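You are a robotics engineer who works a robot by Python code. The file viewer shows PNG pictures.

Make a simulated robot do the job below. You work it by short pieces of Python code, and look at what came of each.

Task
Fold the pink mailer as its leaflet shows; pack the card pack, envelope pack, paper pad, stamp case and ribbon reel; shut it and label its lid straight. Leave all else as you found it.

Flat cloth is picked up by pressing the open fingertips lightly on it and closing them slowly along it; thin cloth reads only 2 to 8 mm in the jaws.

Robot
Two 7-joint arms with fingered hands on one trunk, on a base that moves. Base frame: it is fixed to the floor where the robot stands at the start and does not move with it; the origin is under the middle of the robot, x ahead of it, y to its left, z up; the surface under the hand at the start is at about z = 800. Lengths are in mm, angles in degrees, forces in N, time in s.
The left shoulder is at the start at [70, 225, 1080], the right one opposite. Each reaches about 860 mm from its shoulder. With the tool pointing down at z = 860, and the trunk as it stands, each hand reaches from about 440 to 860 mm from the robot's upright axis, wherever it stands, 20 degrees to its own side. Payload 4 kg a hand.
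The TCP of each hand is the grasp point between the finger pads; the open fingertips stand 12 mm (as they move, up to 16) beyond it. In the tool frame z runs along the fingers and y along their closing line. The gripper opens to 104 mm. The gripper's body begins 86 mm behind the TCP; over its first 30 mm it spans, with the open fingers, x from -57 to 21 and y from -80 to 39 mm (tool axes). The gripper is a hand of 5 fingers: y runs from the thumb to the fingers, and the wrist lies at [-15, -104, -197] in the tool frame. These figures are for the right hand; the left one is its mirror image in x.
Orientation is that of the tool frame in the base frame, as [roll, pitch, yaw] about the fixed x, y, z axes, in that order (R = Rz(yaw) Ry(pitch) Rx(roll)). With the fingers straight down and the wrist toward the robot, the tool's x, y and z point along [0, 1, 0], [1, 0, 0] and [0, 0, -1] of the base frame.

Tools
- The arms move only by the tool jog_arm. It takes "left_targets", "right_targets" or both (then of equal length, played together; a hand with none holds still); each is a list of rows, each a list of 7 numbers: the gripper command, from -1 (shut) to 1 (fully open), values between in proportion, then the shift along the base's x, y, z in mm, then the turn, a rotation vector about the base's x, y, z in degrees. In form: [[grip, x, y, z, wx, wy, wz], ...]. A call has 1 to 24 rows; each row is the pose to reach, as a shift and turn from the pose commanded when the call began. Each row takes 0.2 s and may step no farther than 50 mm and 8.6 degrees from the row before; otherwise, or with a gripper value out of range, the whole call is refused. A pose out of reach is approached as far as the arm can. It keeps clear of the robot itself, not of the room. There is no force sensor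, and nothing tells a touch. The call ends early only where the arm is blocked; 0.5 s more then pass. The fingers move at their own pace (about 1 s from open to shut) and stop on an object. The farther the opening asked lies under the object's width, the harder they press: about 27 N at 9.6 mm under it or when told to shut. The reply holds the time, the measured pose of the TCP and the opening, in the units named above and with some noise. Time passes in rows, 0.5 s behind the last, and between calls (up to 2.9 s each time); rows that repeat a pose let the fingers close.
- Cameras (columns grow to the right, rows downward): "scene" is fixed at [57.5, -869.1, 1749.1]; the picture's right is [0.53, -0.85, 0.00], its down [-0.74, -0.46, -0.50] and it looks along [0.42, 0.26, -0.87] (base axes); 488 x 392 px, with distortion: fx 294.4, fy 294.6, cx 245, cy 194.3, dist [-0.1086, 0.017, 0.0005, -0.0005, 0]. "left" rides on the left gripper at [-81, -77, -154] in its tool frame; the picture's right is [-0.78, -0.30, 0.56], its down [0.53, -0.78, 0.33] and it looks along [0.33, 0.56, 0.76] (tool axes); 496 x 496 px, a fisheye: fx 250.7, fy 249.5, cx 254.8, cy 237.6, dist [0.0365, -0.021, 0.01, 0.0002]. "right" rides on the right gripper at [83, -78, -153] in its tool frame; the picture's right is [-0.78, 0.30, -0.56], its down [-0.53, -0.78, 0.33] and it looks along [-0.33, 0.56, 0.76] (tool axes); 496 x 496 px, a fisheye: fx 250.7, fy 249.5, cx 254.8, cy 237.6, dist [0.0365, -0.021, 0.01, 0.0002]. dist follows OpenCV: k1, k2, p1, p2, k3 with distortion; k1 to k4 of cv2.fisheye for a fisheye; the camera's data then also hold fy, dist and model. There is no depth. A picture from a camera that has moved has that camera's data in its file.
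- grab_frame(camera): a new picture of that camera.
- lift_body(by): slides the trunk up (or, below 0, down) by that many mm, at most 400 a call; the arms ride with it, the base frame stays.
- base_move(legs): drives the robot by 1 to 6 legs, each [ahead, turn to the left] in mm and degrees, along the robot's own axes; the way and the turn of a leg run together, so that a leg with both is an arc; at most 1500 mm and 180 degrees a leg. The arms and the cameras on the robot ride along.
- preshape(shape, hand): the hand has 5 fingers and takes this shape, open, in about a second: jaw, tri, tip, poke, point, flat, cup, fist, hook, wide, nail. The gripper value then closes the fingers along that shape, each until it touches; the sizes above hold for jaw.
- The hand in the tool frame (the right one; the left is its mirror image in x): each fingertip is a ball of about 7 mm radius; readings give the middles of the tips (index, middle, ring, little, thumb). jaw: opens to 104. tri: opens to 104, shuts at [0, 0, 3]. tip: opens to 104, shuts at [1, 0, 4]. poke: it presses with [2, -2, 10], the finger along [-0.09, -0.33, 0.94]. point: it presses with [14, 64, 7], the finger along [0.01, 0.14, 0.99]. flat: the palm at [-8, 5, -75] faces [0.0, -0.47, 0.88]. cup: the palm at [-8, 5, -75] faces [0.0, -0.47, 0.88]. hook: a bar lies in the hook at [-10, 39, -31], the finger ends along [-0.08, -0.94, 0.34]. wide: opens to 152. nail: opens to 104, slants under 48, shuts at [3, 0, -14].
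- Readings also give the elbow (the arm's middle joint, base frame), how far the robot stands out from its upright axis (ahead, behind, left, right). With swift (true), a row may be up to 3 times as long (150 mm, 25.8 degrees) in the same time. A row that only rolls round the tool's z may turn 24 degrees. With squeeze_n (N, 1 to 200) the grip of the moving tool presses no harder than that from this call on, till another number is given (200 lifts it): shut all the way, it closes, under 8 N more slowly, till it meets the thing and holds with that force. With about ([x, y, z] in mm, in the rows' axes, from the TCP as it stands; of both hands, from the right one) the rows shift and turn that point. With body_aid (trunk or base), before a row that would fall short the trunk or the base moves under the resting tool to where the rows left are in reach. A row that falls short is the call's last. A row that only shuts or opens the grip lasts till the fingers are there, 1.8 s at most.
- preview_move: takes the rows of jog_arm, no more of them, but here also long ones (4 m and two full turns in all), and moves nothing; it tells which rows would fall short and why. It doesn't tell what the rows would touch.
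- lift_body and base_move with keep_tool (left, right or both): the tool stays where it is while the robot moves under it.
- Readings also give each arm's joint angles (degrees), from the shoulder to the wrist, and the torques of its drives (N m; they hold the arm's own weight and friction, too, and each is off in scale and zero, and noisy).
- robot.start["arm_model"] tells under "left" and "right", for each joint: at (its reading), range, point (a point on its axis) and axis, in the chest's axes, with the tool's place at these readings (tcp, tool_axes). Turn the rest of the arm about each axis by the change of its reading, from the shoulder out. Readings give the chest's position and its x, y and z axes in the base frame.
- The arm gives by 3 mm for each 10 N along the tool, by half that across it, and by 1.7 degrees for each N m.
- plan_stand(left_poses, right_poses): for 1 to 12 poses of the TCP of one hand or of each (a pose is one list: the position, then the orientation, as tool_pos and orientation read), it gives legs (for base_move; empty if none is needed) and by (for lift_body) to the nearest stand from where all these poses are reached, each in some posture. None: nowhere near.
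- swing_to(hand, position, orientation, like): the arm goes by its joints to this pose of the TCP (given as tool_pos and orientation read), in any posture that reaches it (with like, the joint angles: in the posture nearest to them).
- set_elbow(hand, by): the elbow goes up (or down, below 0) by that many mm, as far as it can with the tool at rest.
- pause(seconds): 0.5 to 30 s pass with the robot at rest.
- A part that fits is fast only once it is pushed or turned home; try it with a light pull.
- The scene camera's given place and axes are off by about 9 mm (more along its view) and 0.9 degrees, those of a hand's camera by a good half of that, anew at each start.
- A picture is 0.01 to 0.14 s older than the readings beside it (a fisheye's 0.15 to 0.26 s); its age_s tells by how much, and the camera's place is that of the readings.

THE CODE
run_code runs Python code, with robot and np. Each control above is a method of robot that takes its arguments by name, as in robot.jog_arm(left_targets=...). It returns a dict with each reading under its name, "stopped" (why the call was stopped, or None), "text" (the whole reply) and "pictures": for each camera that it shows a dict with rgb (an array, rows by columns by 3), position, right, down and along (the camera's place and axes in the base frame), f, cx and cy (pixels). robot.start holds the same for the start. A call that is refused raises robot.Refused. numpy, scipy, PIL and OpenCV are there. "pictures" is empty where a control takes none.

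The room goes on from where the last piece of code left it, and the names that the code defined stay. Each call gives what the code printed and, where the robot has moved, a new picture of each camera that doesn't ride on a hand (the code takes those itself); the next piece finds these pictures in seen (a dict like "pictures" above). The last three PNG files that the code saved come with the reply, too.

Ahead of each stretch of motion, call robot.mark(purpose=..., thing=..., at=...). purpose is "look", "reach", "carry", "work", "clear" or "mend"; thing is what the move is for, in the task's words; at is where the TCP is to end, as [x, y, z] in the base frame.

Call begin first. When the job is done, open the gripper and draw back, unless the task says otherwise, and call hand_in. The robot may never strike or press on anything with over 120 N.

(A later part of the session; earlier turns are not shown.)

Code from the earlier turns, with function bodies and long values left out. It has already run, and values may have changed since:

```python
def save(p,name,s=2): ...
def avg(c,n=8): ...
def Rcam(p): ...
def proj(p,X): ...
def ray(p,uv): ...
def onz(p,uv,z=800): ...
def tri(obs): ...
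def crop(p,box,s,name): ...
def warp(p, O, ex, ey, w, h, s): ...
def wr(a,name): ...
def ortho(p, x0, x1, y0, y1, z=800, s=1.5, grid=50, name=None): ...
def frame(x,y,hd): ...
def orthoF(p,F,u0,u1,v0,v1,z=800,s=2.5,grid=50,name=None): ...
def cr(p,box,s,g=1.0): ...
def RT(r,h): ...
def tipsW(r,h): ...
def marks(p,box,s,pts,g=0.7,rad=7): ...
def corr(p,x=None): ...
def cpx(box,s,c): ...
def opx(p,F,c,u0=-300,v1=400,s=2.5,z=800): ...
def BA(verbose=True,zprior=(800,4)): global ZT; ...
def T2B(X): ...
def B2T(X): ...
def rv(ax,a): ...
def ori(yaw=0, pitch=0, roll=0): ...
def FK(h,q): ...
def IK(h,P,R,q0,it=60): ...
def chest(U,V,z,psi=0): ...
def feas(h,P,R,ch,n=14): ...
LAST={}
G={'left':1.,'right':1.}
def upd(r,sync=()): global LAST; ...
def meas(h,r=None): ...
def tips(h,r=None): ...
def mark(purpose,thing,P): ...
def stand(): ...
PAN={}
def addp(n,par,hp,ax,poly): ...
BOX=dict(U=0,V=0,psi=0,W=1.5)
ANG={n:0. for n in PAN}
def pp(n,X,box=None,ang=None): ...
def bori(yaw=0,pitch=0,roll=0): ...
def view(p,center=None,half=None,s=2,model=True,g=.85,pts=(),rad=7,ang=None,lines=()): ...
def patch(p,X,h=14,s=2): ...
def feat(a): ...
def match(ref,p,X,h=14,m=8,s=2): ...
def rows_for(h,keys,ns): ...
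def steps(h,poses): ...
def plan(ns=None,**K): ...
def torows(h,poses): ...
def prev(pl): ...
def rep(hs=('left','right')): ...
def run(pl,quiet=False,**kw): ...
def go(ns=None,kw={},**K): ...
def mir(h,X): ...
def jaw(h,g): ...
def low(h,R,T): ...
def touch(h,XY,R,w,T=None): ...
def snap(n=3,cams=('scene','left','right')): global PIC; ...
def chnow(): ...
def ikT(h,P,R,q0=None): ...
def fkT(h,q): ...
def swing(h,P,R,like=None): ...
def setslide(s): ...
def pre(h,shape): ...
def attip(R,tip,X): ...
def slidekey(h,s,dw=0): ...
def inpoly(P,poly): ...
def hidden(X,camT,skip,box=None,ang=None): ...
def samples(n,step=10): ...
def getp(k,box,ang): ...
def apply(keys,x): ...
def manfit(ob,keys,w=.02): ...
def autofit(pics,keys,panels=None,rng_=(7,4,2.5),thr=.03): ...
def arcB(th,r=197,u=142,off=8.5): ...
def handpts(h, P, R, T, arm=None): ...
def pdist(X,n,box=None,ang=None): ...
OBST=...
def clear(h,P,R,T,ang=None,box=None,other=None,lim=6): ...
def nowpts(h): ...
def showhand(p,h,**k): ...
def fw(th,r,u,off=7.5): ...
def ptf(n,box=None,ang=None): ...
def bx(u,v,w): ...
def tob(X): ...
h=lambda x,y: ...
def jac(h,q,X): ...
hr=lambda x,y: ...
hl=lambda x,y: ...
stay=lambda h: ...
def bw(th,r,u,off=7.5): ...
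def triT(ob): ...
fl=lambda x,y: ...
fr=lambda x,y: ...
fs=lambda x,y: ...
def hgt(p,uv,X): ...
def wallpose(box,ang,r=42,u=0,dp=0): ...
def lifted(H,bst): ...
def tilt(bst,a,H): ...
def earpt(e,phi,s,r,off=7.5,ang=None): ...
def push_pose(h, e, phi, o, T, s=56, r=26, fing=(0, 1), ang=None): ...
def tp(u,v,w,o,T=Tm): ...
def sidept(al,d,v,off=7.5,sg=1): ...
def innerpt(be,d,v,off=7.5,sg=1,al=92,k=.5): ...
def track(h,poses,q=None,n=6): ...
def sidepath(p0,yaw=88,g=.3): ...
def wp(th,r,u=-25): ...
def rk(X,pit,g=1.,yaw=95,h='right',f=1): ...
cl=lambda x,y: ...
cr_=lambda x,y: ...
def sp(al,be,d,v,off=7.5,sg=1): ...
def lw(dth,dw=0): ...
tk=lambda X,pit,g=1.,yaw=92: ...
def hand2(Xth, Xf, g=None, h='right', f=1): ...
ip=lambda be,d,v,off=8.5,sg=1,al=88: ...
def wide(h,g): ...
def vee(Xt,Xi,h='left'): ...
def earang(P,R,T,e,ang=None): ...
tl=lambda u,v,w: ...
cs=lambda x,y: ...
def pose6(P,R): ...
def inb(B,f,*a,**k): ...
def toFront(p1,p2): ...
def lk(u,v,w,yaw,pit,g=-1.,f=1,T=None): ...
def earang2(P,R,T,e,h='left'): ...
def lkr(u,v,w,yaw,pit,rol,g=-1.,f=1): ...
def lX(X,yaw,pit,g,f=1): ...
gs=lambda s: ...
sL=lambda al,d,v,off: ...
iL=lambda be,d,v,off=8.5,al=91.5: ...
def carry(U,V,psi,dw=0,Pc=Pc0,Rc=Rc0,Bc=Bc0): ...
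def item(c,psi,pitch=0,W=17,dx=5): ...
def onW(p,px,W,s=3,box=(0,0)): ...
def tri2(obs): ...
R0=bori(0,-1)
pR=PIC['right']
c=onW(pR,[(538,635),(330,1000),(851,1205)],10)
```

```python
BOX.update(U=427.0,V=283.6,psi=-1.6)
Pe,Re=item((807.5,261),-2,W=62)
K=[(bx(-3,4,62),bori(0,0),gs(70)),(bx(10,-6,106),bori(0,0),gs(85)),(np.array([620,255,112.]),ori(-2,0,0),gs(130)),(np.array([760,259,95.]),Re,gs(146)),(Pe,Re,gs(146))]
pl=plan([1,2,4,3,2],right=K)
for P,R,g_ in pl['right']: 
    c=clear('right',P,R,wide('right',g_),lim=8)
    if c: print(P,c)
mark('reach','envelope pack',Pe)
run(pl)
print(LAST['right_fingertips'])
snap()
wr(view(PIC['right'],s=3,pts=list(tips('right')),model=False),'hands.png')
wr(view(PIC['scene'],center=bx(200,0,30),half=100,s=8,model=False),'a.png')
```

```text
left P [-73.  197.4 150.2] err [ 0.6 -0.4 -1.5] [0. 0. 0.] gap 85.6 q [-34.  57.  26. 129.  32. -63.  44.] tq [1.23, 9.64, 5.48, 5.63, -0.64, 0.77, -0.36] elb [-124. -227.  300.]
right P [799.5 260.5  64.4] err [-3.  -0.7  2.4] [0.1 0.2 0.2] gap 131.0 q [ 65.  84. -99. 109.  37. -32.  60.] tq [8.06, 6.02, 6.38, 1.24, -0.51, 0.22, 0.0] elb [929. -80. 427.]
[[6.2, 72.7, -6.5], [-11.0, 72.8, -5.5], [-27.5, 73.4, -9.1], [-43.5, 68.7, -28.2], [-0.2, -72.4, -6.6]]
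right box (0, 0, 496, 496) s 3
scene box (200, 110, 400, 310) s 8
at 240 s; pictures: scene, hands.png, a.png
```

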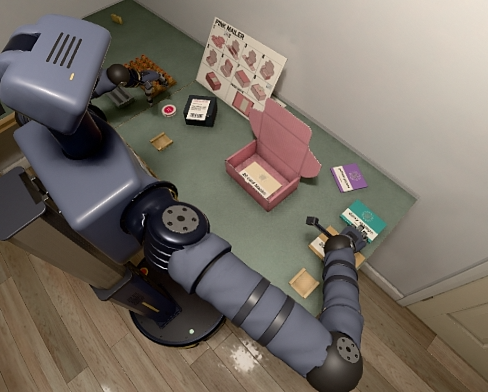

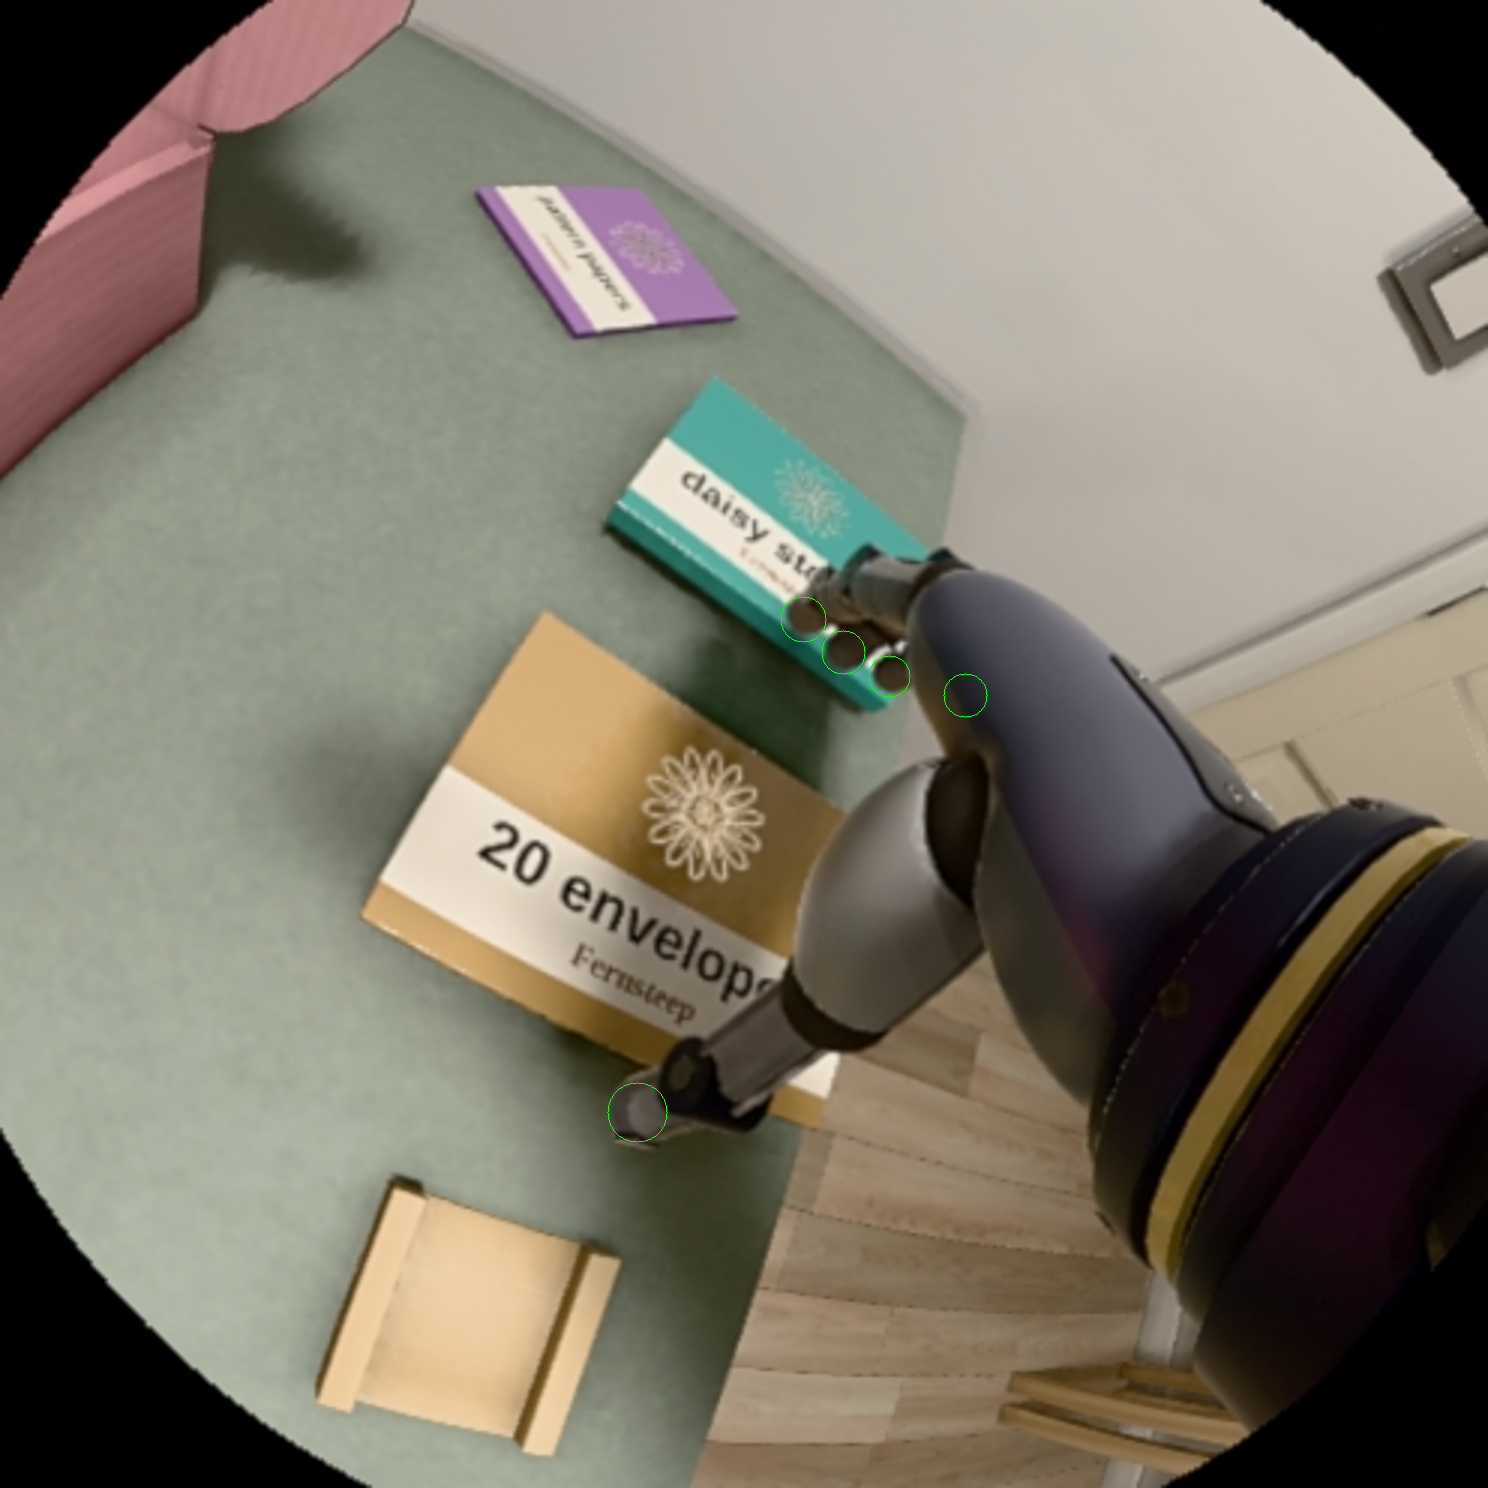

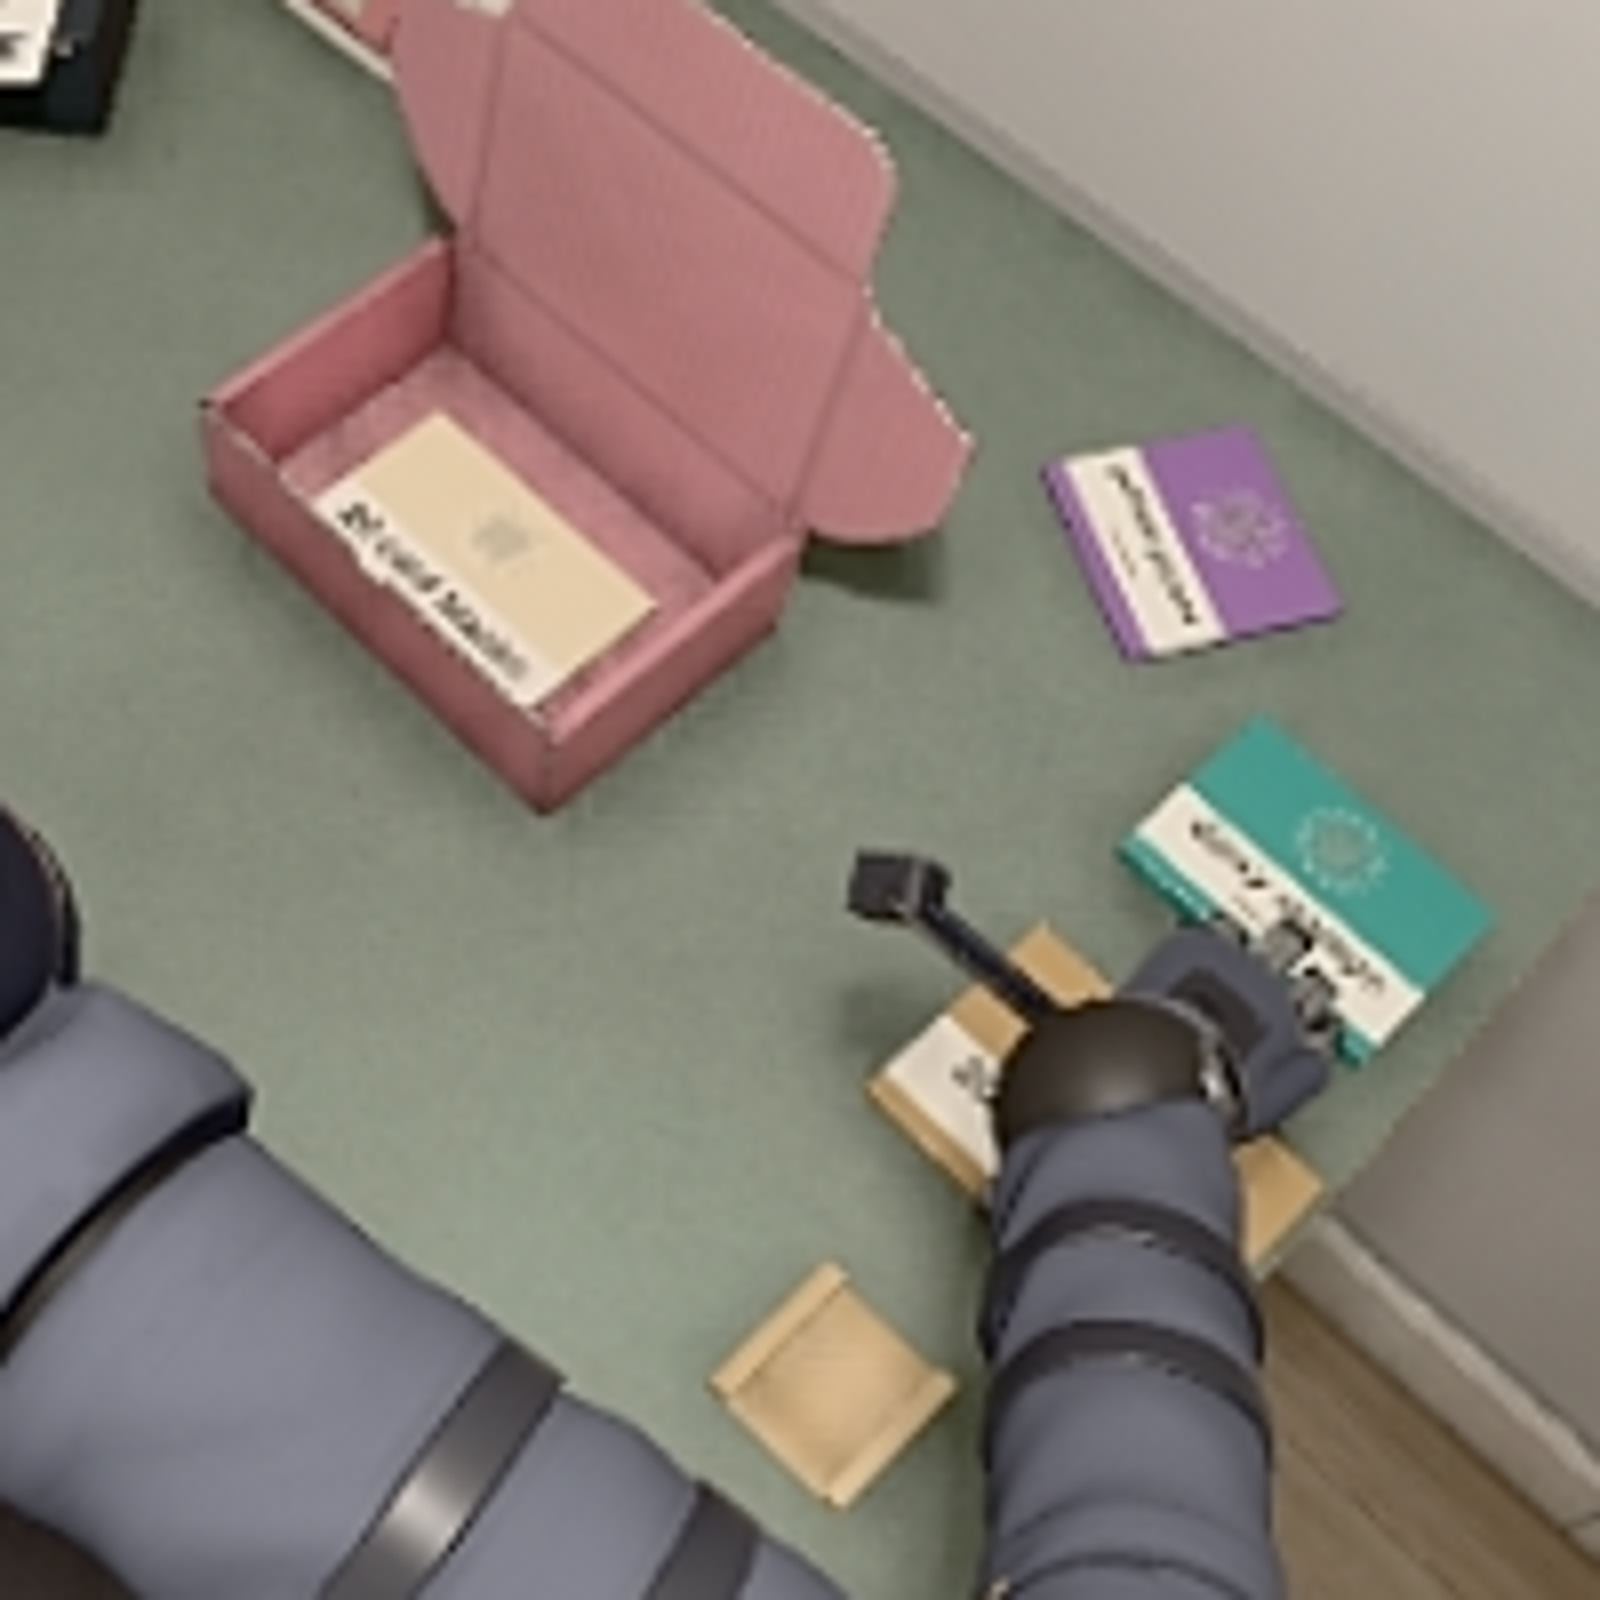

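```python
PIC4=dict(PIC); S=PIC['scene'];Rr=PIC['right']
def t2(a,b,box=(200,110),s=8): return triT([(S,cpx(box,s,a)),(Rr,cpx((0,0),3,b))])
print('env',t2((1042,922),(545,611)),t2((866,1086),(361,914)))
print(onW(Rr,[(545,611),(361,914),(816,1130)],16.5))
for a,b in [((1043,464),(476,189)),((1251,425),(640,189)),((1345,608),(737,314)),((1130,657),(577,333))]: print('pad',t2(a,b))
for a,b in [((1262,711),(715,375)),((1120,846),(616,501))]: print('stamp',t2(a,b))
wr(view(Rr,center=np.array([655,535,3.]),half=55,s=14,model=False),'a.png')
```

```text
env (array([731.3, 314.2,  26.6]), array([0.1, 0.1])) (array([727.4, 208.1,  15.9]), array([0.8, 0.8]))
[[731.6 320.9  16.5]
 [728.1 208.4  16.5]
 [888.1 202.6  16.5]]
pad (array([575.5, 517.8,   4.2]), array([0.3, 0.3]))
pad (array([632.3, 613.1,   5.8]), array([0.1, 0.1]))
pad (array([727.1, 560.5,   4.3]), array([0.3, 0.3]))
pad (array([673.3, 459.5,   7.6]), array([0.3, 0.3]))
stamp (array([735.4, 469.5,  25.8]), array([0.1, 0.1]))
stamp (array([731.9, 365.3,  31. ]), array([0.9, 0.9]))
right box (148, 30, 258, 140) s 14
at 240 s; pictures: a.png
```

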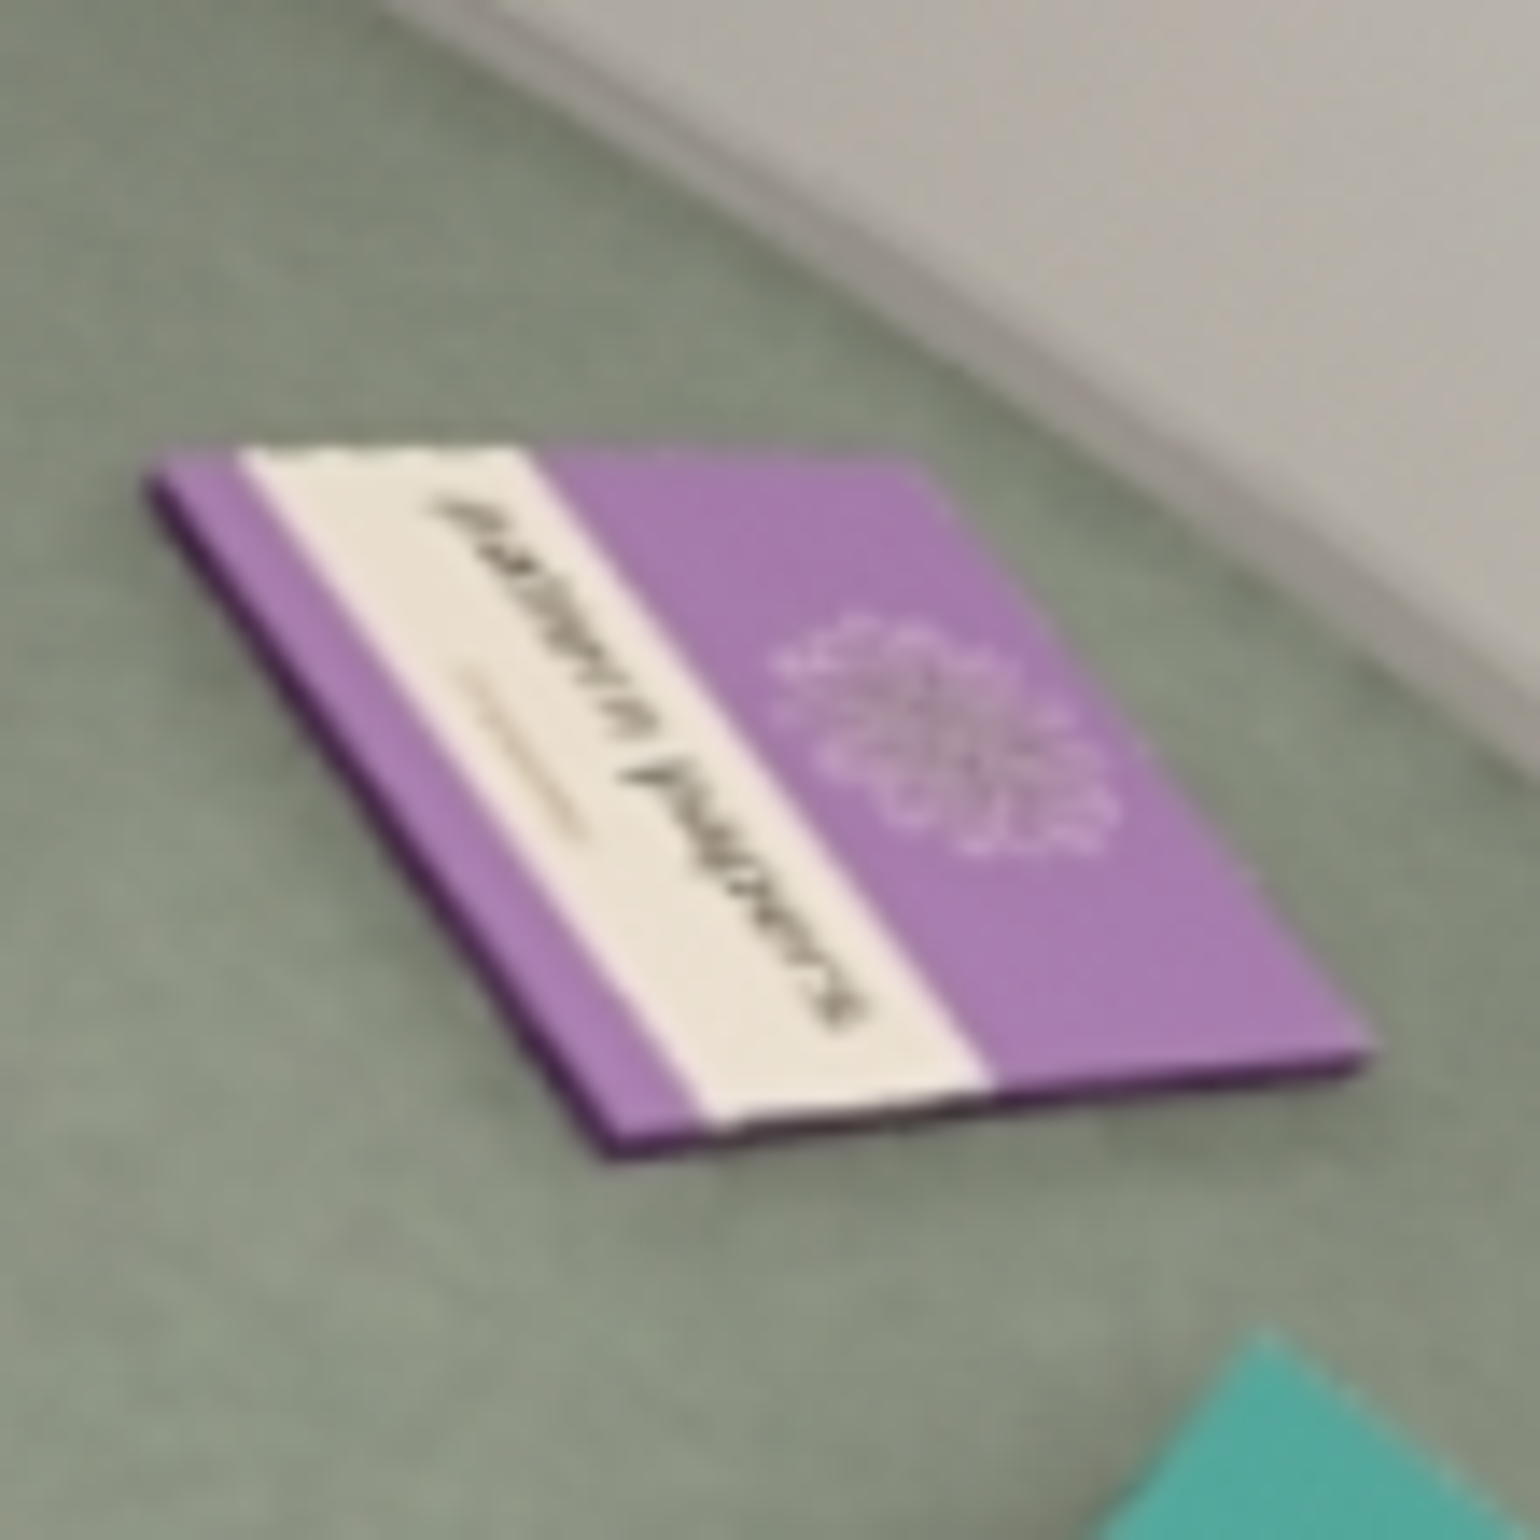

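```python
Pg,Rg=item((810.5,262.3),-2,W=12.2)
mark('reach','envelope pack',Pg)
go([1,2],right=[(Pg+[0,0,18],Rg,gs(144)),(Pg,Rg,gs(142))])
print(tips('right'))
go([1],kw={'squeeze_n':15},right=[(Pg,Rg,gs(106))])
print(tips('right'))
snap(cams=('right','scene'))
wr(view(PIC['right'],s=3,pts=list(tips('right')),model=False),'hands.png')
```

```text
left P [-72.8 197.6 150.5] err [ 0.9 -0.2 -1.2] [ 0.1  0.  -0. ] gap 85.6 q [-34.  57.  26. 129.  32. -63.  44.] tq [1.35, 9.14, 5.27, 5.27, -0.7, 0.8, -0.33] elb [-124. -227.  300.]
right P [805.1 263.6  12.4] err [-0.4  1.1  0.2] [0.2 0.1 0.3] gap 128.3 q [  58.   79. -100.  102.   27.  -27.   70.] tq [8.55, 7.46, 5.88, 1.15, -0.31, 0.12, -0.07] elb [923. -59. 404.]
[[801.6 335.8  17. ]
 [818.2 334.8  17.2]
 [835.1 335.2  19.6]
 [849.2 327.6  38.3]
 [802.8 191.8  17.4]]
left P [-73.  197.5 150.5] err [ 0.7 -0.2 -1.2] [ 0.1  0.  -0.1] gap 85.6 q [-34.  57.  26. 129.  32. -63.  44.] tq [1.2, 8.98, 5.2, 5.32, -0.73, 0.85, -0.35] elb [-124. -227.  300.]
right P [804.6 263.8  14.3] err [-0.9  1.3  2.1] [ 0.1 -0.   0.2] gap 111.3 q [  58.   79. -100.  102.   27.  -27.   70.] tq [7.55, 7.13, 4.84, 1.34, -0.26, 0.09, -0.03] elb [925. -59. 410.]
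[[800.4 324.8  13.6]
 [817.  323.8  11.1]
 [834.8 322.5  14.2]
 [847.9 313.7  30.8]
 [801.  201.7  14. ]]
right box (0, 0, 496, 496) s 3
at 243 s; pictures: scene, hands.png
```

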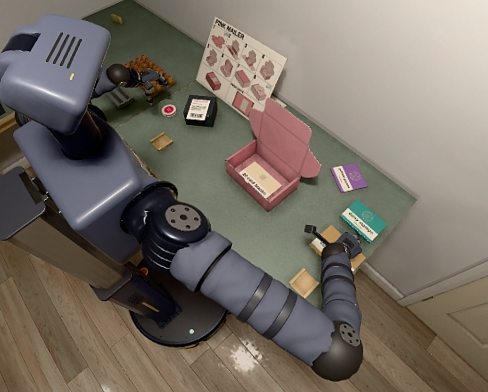

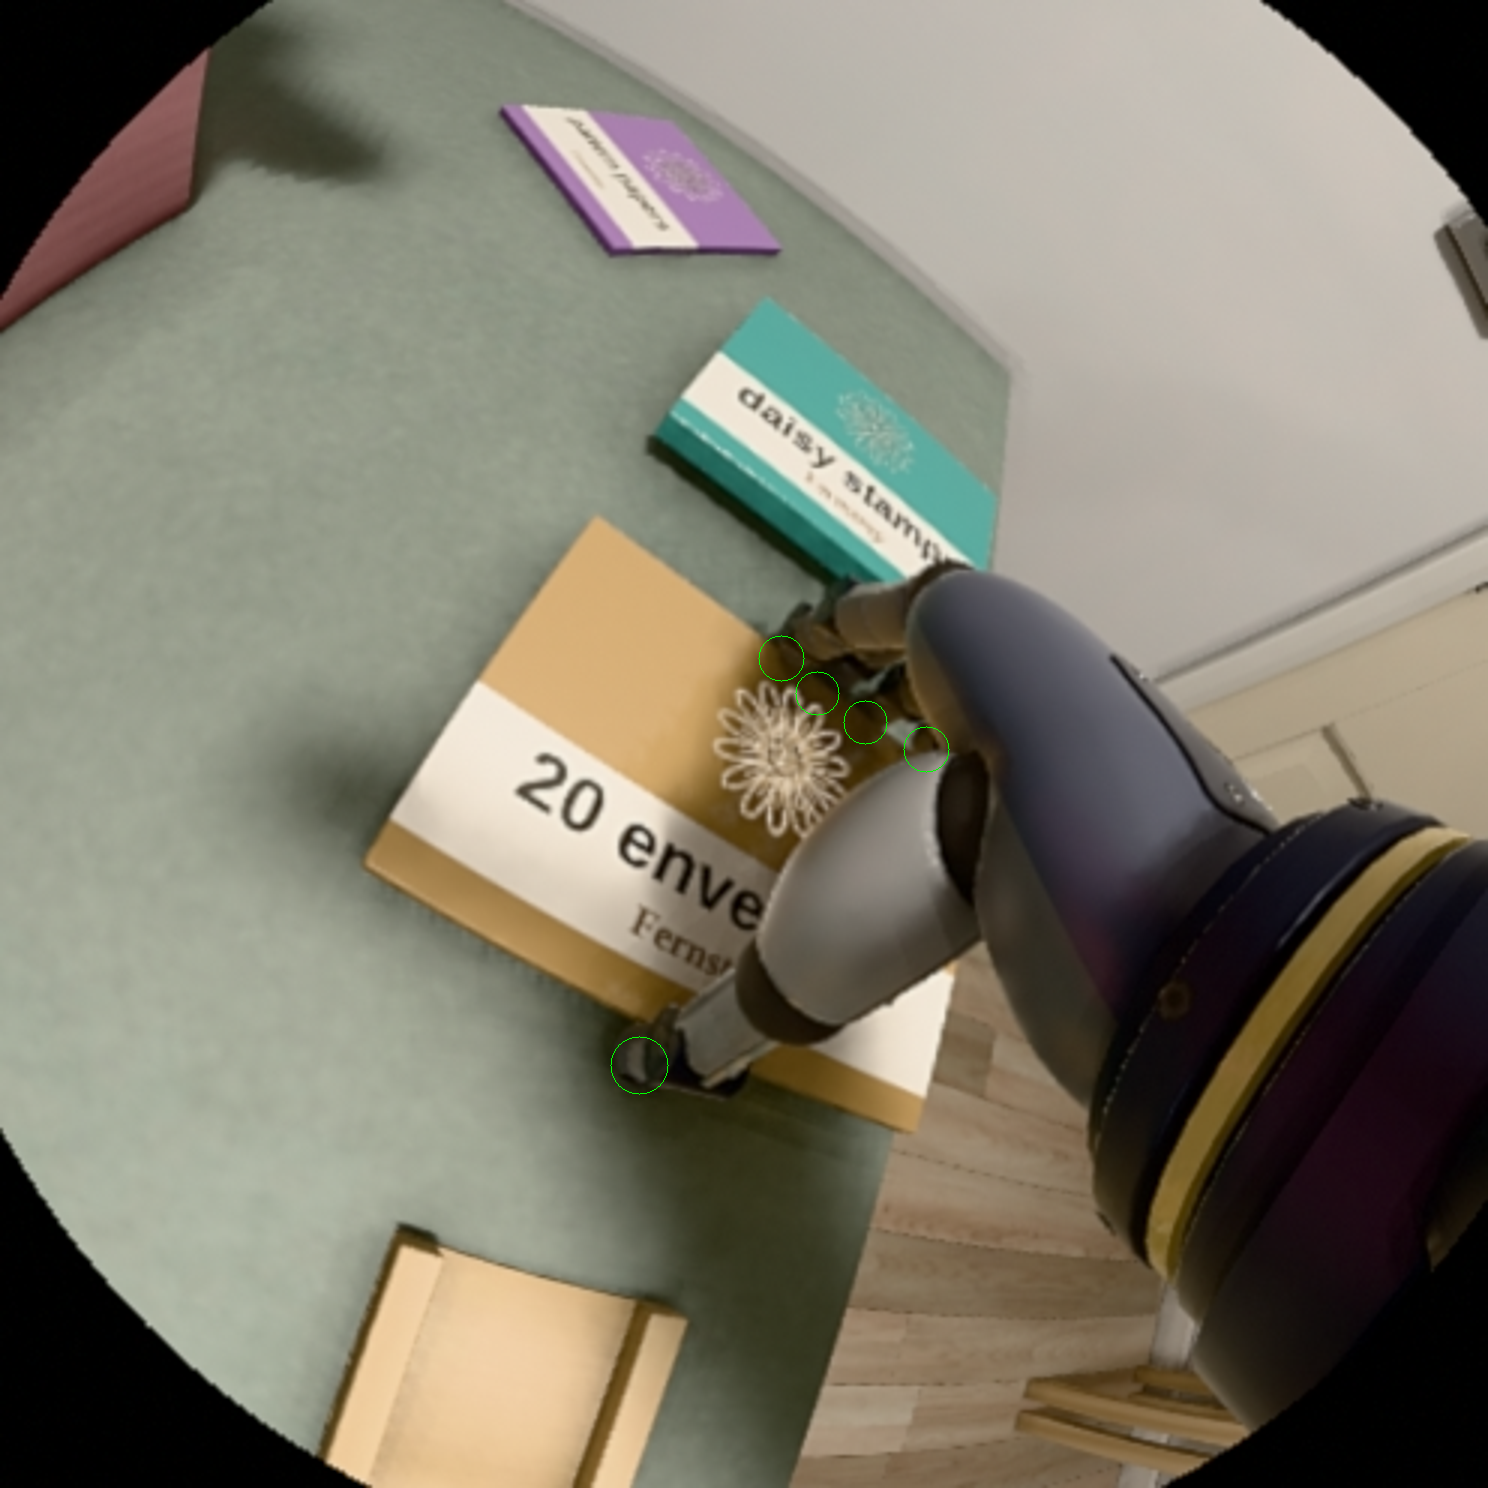

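```python
g=G['right']
Ph=bx(-5,-4,104); Rh=bori(0,7)
mark('carry','envelope pack',bx(-5,-2,26))
go([1,2],right=[(Pg+[0,0,10],Rg,g),(Pg+[-4,-1,50],Rg,g)],)
gap=LAST['right_finger_gap']; print(gap,LAST['right_fingertips'])
if gap>106:
    K=[(np.array([750,258,102.]),ori(-2,2,0),g),(np.array([620,256,118.]),ori(-1.8,4,0),g),(bx(50,-14,116),bori(0,6),g),(Ph,Rh,g)]
    go([2,3,4,3],right=K)
snap(cams=('right','scene'))
autofit([PIC['scene'],PIC['right']],['U','V','psi'])
wr(view(PIC['right'],s=3,pts=list(tips('right')),g=0.7),'hands.png')
print([tob(x) for x in tips('right')])
```

```text
left P [-72.9 197.6 150.5] err [ 0.8 -0.2 -1.2] [ 0.1  0.  -0.1] gap 85.6 q [-34.  57.  26. 129.  32. -63.  44.] tq [1.24, 9.12, 5.08, 5.43, -0.7, 0.82, -0.38] elb [-124. -227.  300.]
right P [800.8 262.2  64.8] err [-0.7  0.7  2.6] [ 0.  -0.   0.2] gap 109.6 q [ 63.  84. -98. 109.  37. -32.  60.] tq [7.49, 6.1, 6.33, 0.8, -0.42, 0.34, -0.03] elb [928. -82. 427.]
109.6 [[5.8, 61.3, 1.6], [-10.6, 60.3, 3.3], [-26.8, 58.9, -0.3], [-41.8, 51.2, -16.4], [-0.2, -62.1, 0.4]]
left P [-73.1 197.7 150.3] err [ 0.5 -0.1 -1.4] [ 0.1  0.  -0.1] gap 85.6 q [-34.  57.  27. 129.  32. -64.  44.] tq [0.72, 8.52, 5.3, 5.2, -0.64, 0.82, -0.38] elb [-126. -229.  299.]
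right P [420.9 280.  106. ] err [-1.   0.3  2. ] [-0.2  0.  -0.2] gap 109.3 q [ 67.  29. -97. 117.  20. -88.  97.] tq [13.49, 0.8, 6.06, 2.83, -1.09, -0.14, -0.04] elb [740. 146. 329.]
{'U': 429.0, 'V': 284.4, 'psi': -1.9} bias [1.1 2.2] 307 med 0.44
right box (0, 0, 496, 496) s 3
[array([-13.8,  56.4, 111.7]), array([  2.6,  55.6, 109.9]), array([ 20.4,  54. , 112.5]), array([ 34. ,  45.5, 129.2]), array([ -7.7, -66.3,  98.2])]
at 247 s; pictures: scene, hands.png
```

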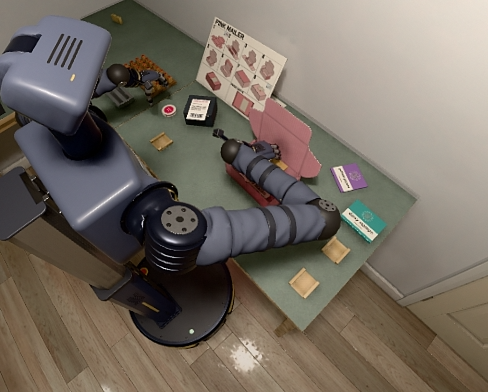

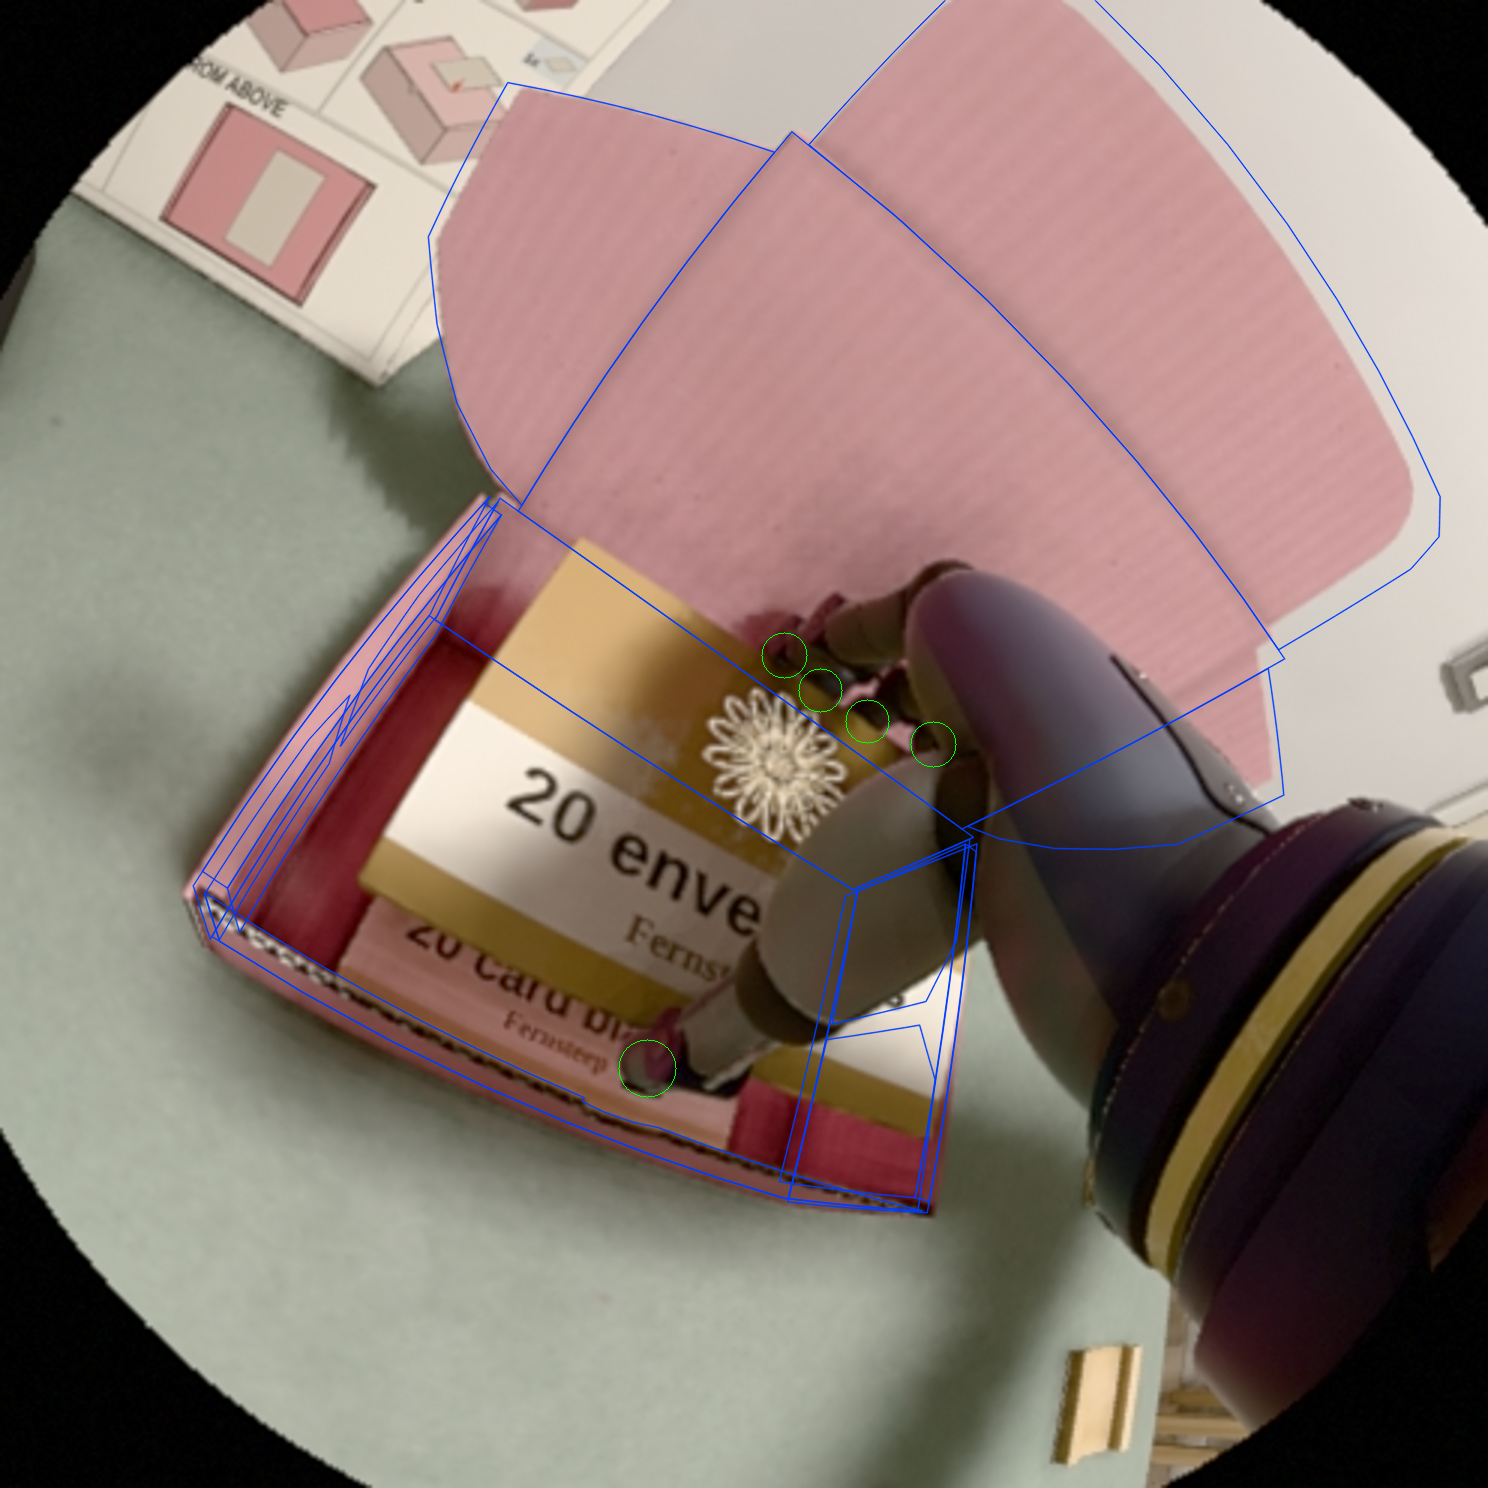

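```python
BOX.update(U=427.3,V=282.8,psi=-1.7)
g=G['right']
Pd=bx(-4,-2.3,25.5); Rd=bori(0,7)
mark('carry','envelope pack',Pd)
go([2,3],right=[(bx(-4,-1.8,76),Rd,g),(Pd,Rd,g)],)
print([tob(x) for x in tips('right')])
mark('clear','envelope pack',bx(0,-3,100))
go([1],right=[(Pd,Rd,gs(133))])
print([tob(x) for x in tips('right')])
snap(cams=('right','scene'))
wr(view(PIC['right'],s=3,pts=list(tips('right')),g=0.65),'hands.png')
```

```text
left P [-73.1 197.6 150.3] err [ 0.6 -0.2 -1.4] [ 0.  -0.1 -0.1] gap 85.6 q [-34.  57.  27. 129.  32. -64.  44.] tq [1.37, 9.2, 5.19, 5.41, -0.68, 0.84, -0.35] elb [-123. -232.  298.]
right P [422.1 282.   25.7] err [-1.1  1.4  0.2] [-0.2  0.  -0. ] gap 110.3 q [  60.   27. -102.  108.   12.  -80.  100.] tq [13.4, 0.76, 5.65, 3.29, -1.01, -0.33, 0.04] elb [732. 132. 296.]
[array([-11.3,  59. ,  30.4]), array([ 5.4, 59.3, 29.6]), array([23.2, 57.7, 32.2]), array([36.4, 50.4, 49.1]), array([ -5. , -62.6,  17.9])]
left P [-73.  197.6 150.4] err [ 0.7 -0.1 -1.3] [0.2 0.1 0.1] gap 85.6 q [-34.  57.  27. 129.  32. -64.  44.] tq [1.33, 9.08, 5.2, 5.22, -0.72, 0.83, -0.31] elb [-123. -232.  298.]
right P [422.3 282.2  25.4] err [-1.   1.5 -0.1] [-0.2  0.  -0.1] gap 121.1 q [  60.   27. -102.  108.   11.  -80.  100.] tq [12.77, -0.26, 5.3, 3.32, -1.07, -0.36, -0.01] elb [732. 132. 296.]
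[array([-10.7,  64.7,  35.9]), array([ 6.2, 62.9, 32.5]), array([23.4, 65. , 37.5]), array([37. , 54.2, 52.7]), array([ -5.3, -64.6,  20.5])]
right box (0, 0, 496, 496) s 3
at 250 s; pictures: scene, hands.png
```

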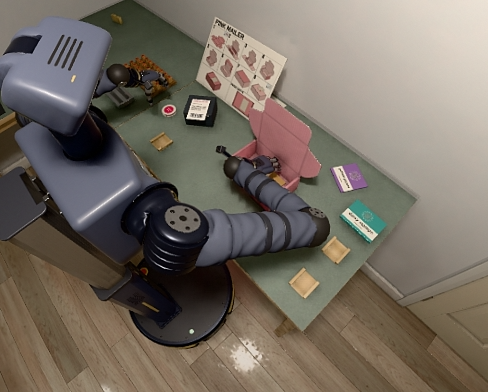

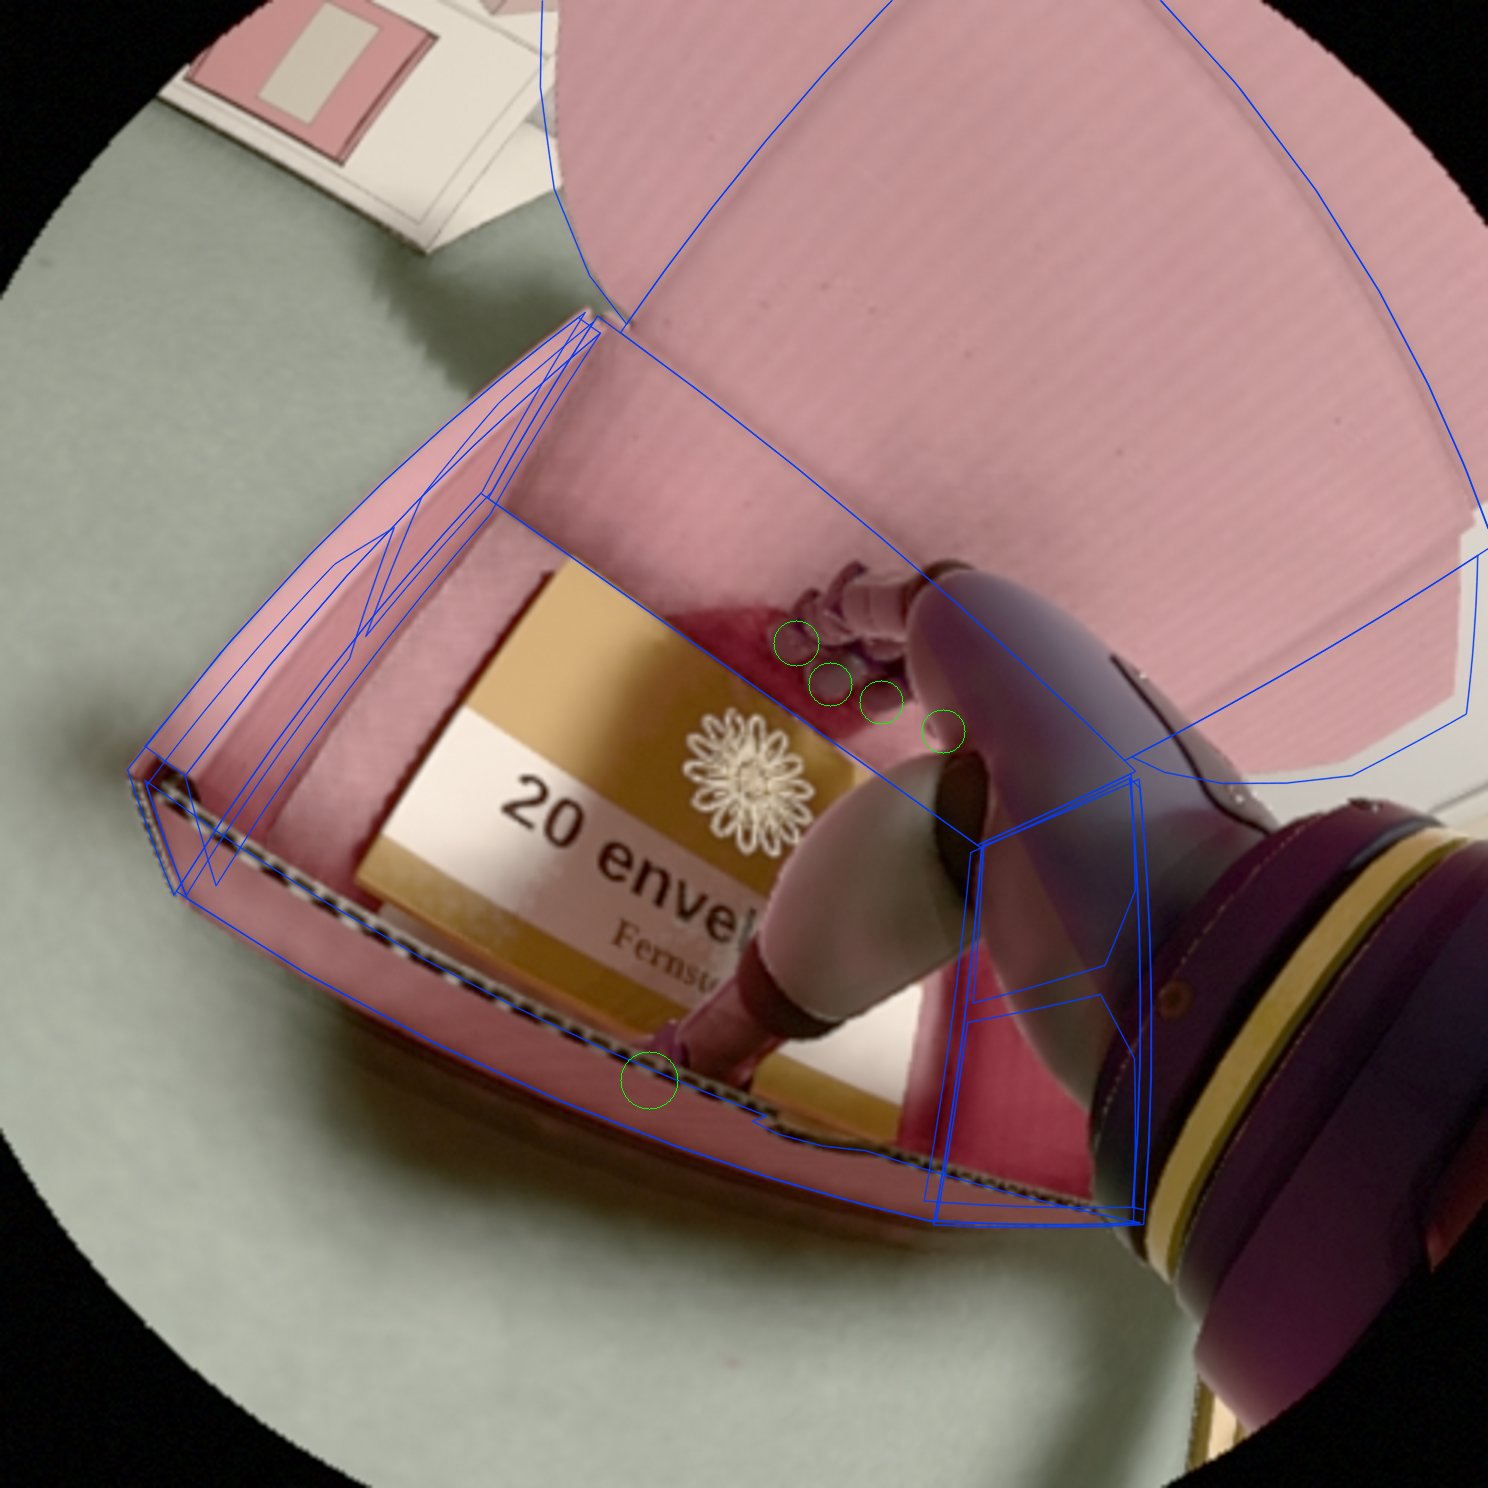

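```python
print([tob(x) for x in onW(PIC['right'],[(573,550),(356,877),(897,1143)],17.5)])
ANG['lid']=-3
OBST.pop('card',None);OBST.pop('env',None)
OBST['r1']=([765,65,0],[840,135,11]);OBST['r2']=([770,225,0],[845,300,11])
OBST['stamp']=([728,362,0],[872,474,26])
Pp,Rp=item((652,538),-30,W=55,dx=3)
K=[(bx(-4,-2.5,36),bori(0,7),gs(128)),(bx(-4,-4,75),bori(0,6),gs(112)),(bx(15,-12,112),bori(0,4),gs(108)),(np.array([610,268,120.]),ori(-3,2,0),gs(110)),(np.array([705,360,118.]),ori(-8,1,0),gs(120)),(np.array([695,480,100.]),ori(-20,1,0),gs(138)),(Pp,Rp,gs(146))]
pl=plan([1,1,2,4,3,3,3],right=K)
def segd(X,a,b):
    t=np.clip(((X-a)@(b-a))/((b-a)@(b-a)),0,1); return np.linalg.norm(X-(a+t[:,None]*(b-a)),axis=1)
def boxpts(box=None,ang=None):
    out=[]
    for n in PAN:
        po=PAN[n]['poly']; q=np.vstack([np.linspace(po[i],po[(i+1)%len(po)],12) for i in range(len(po))])
        out.append(np.array([pp(n,x,box,ang) for x in q]))
    return np.vstack(out)
BP=boxpts()
tr=track('right',[(k[0],k[1]) for k in pl['right']],n=2)
for (P,R,g_),t in zip(pl['right'],tr):
    wri=P+R@np.array([-15,-104,-197])
    print(P,t[0],t[1],round(segd(BP,wri,t[2]).min()-45),clear('right',P,R,wide('right',g_),lim=15))
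prev(pl)
```

```text
[array([-80.3,  60.5,  17.5]), array([-82.1, -53.3,  17.5]), array([ 76.1, -56.4,  17.5])]
[423.2 280.4  36. ] [  61.   27. -101.  109.   12.  -81.  100.] 0.0 108 {'F:th': -0.1, 'B:f2': 6.7, 'B:f3': 13.3, 'B:f0': 6.7, 'B:f1': 6.7, 'lid:f2': 12.9, 'lid:f1': 11.9}
[423.2 278.9  75. ] [ 64.  29. -98. 114.  17. -85.  98.] 0.0 147 {'F:th': 7.5}
[429.2 274.4  99.2] [ 66.  30. -97. 117.  21. -87.  96.] 0.3 172 {'F:th': 14.4}
[441.9 270.4 112. ] [ 68.  33. -96. 120.  24. -87.  95.] 0.1 179 {}
[463.7 269.5 115. ] [ 68.  37. -95. 122.  25. -86.  94.] 0.2 178 {}
[497.6 268.8 117.2] [ 69.  43. -96. 125.  25. -82.  92.] 0.0 177 {}
[537.4 268.4 118.8] [ 69.  51. -96. 127.  26. -78.  90.] 0.0 177 {}
[577.  268.1 119.7] [ 70.  58. -96. 128.  27. -72.  87.] 0.0 183 {}
[610. 268. 120.] [ 70.  64. -96. 128.  28. -67.  84.] 0.0 193 {}
[640.4 276.8 119.9] [ 71.  68. -96. 125.  30. -63.  80.] 0.0 192 {}
[671.3 299.2 119.5] [ 72.  70. -96. 120.  34. -58.  75.] 0.0 182 {}
[695.3 329.  118.9] [ 73.  69. -95. 113.  38. -55.  71.] 0.0 168 {}
[705. 360. 118.] [ 74.  66. -95. 106.  41. -53.  68.] 0.0 151 {}
[703.6 398.4 114.8] [ 75.  60. -94.  97.  43. -54.  69.] 0.0 125 {}
[700.  443.7 108.3] [ 75.  52. -94.  86.  45. -55.  69.] 0.0 98 {}
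[695. 480. 100.] [ 75.  44. -93.  75.  46. -55.  69.] 0.0 82 {}
[681.9 505.7  85.7] [ 74.  37. -93.  65.  46. -55.  71.] 0.0 66 {}
[662.4 526.9  67.1] [ 73.  29. -93.  54.  47. -55.  72.] 0.0 52 {}
[649.4 539.5  55. ] [ 72.  23. -92.  45.  48. -54.  72.] 0.0 43 {}
19 rows: every row is in reach
right fingertips at the last pose, as now bent (base frame): [[837.0, -927.0, 858.0], [824.0, -937.0, 856.0], [814.0, -952.0, 860.0], [798.0, -955.0, 876.0], [741.0, -839.0, 858.0]]
at 250 s; pictures: scene
```

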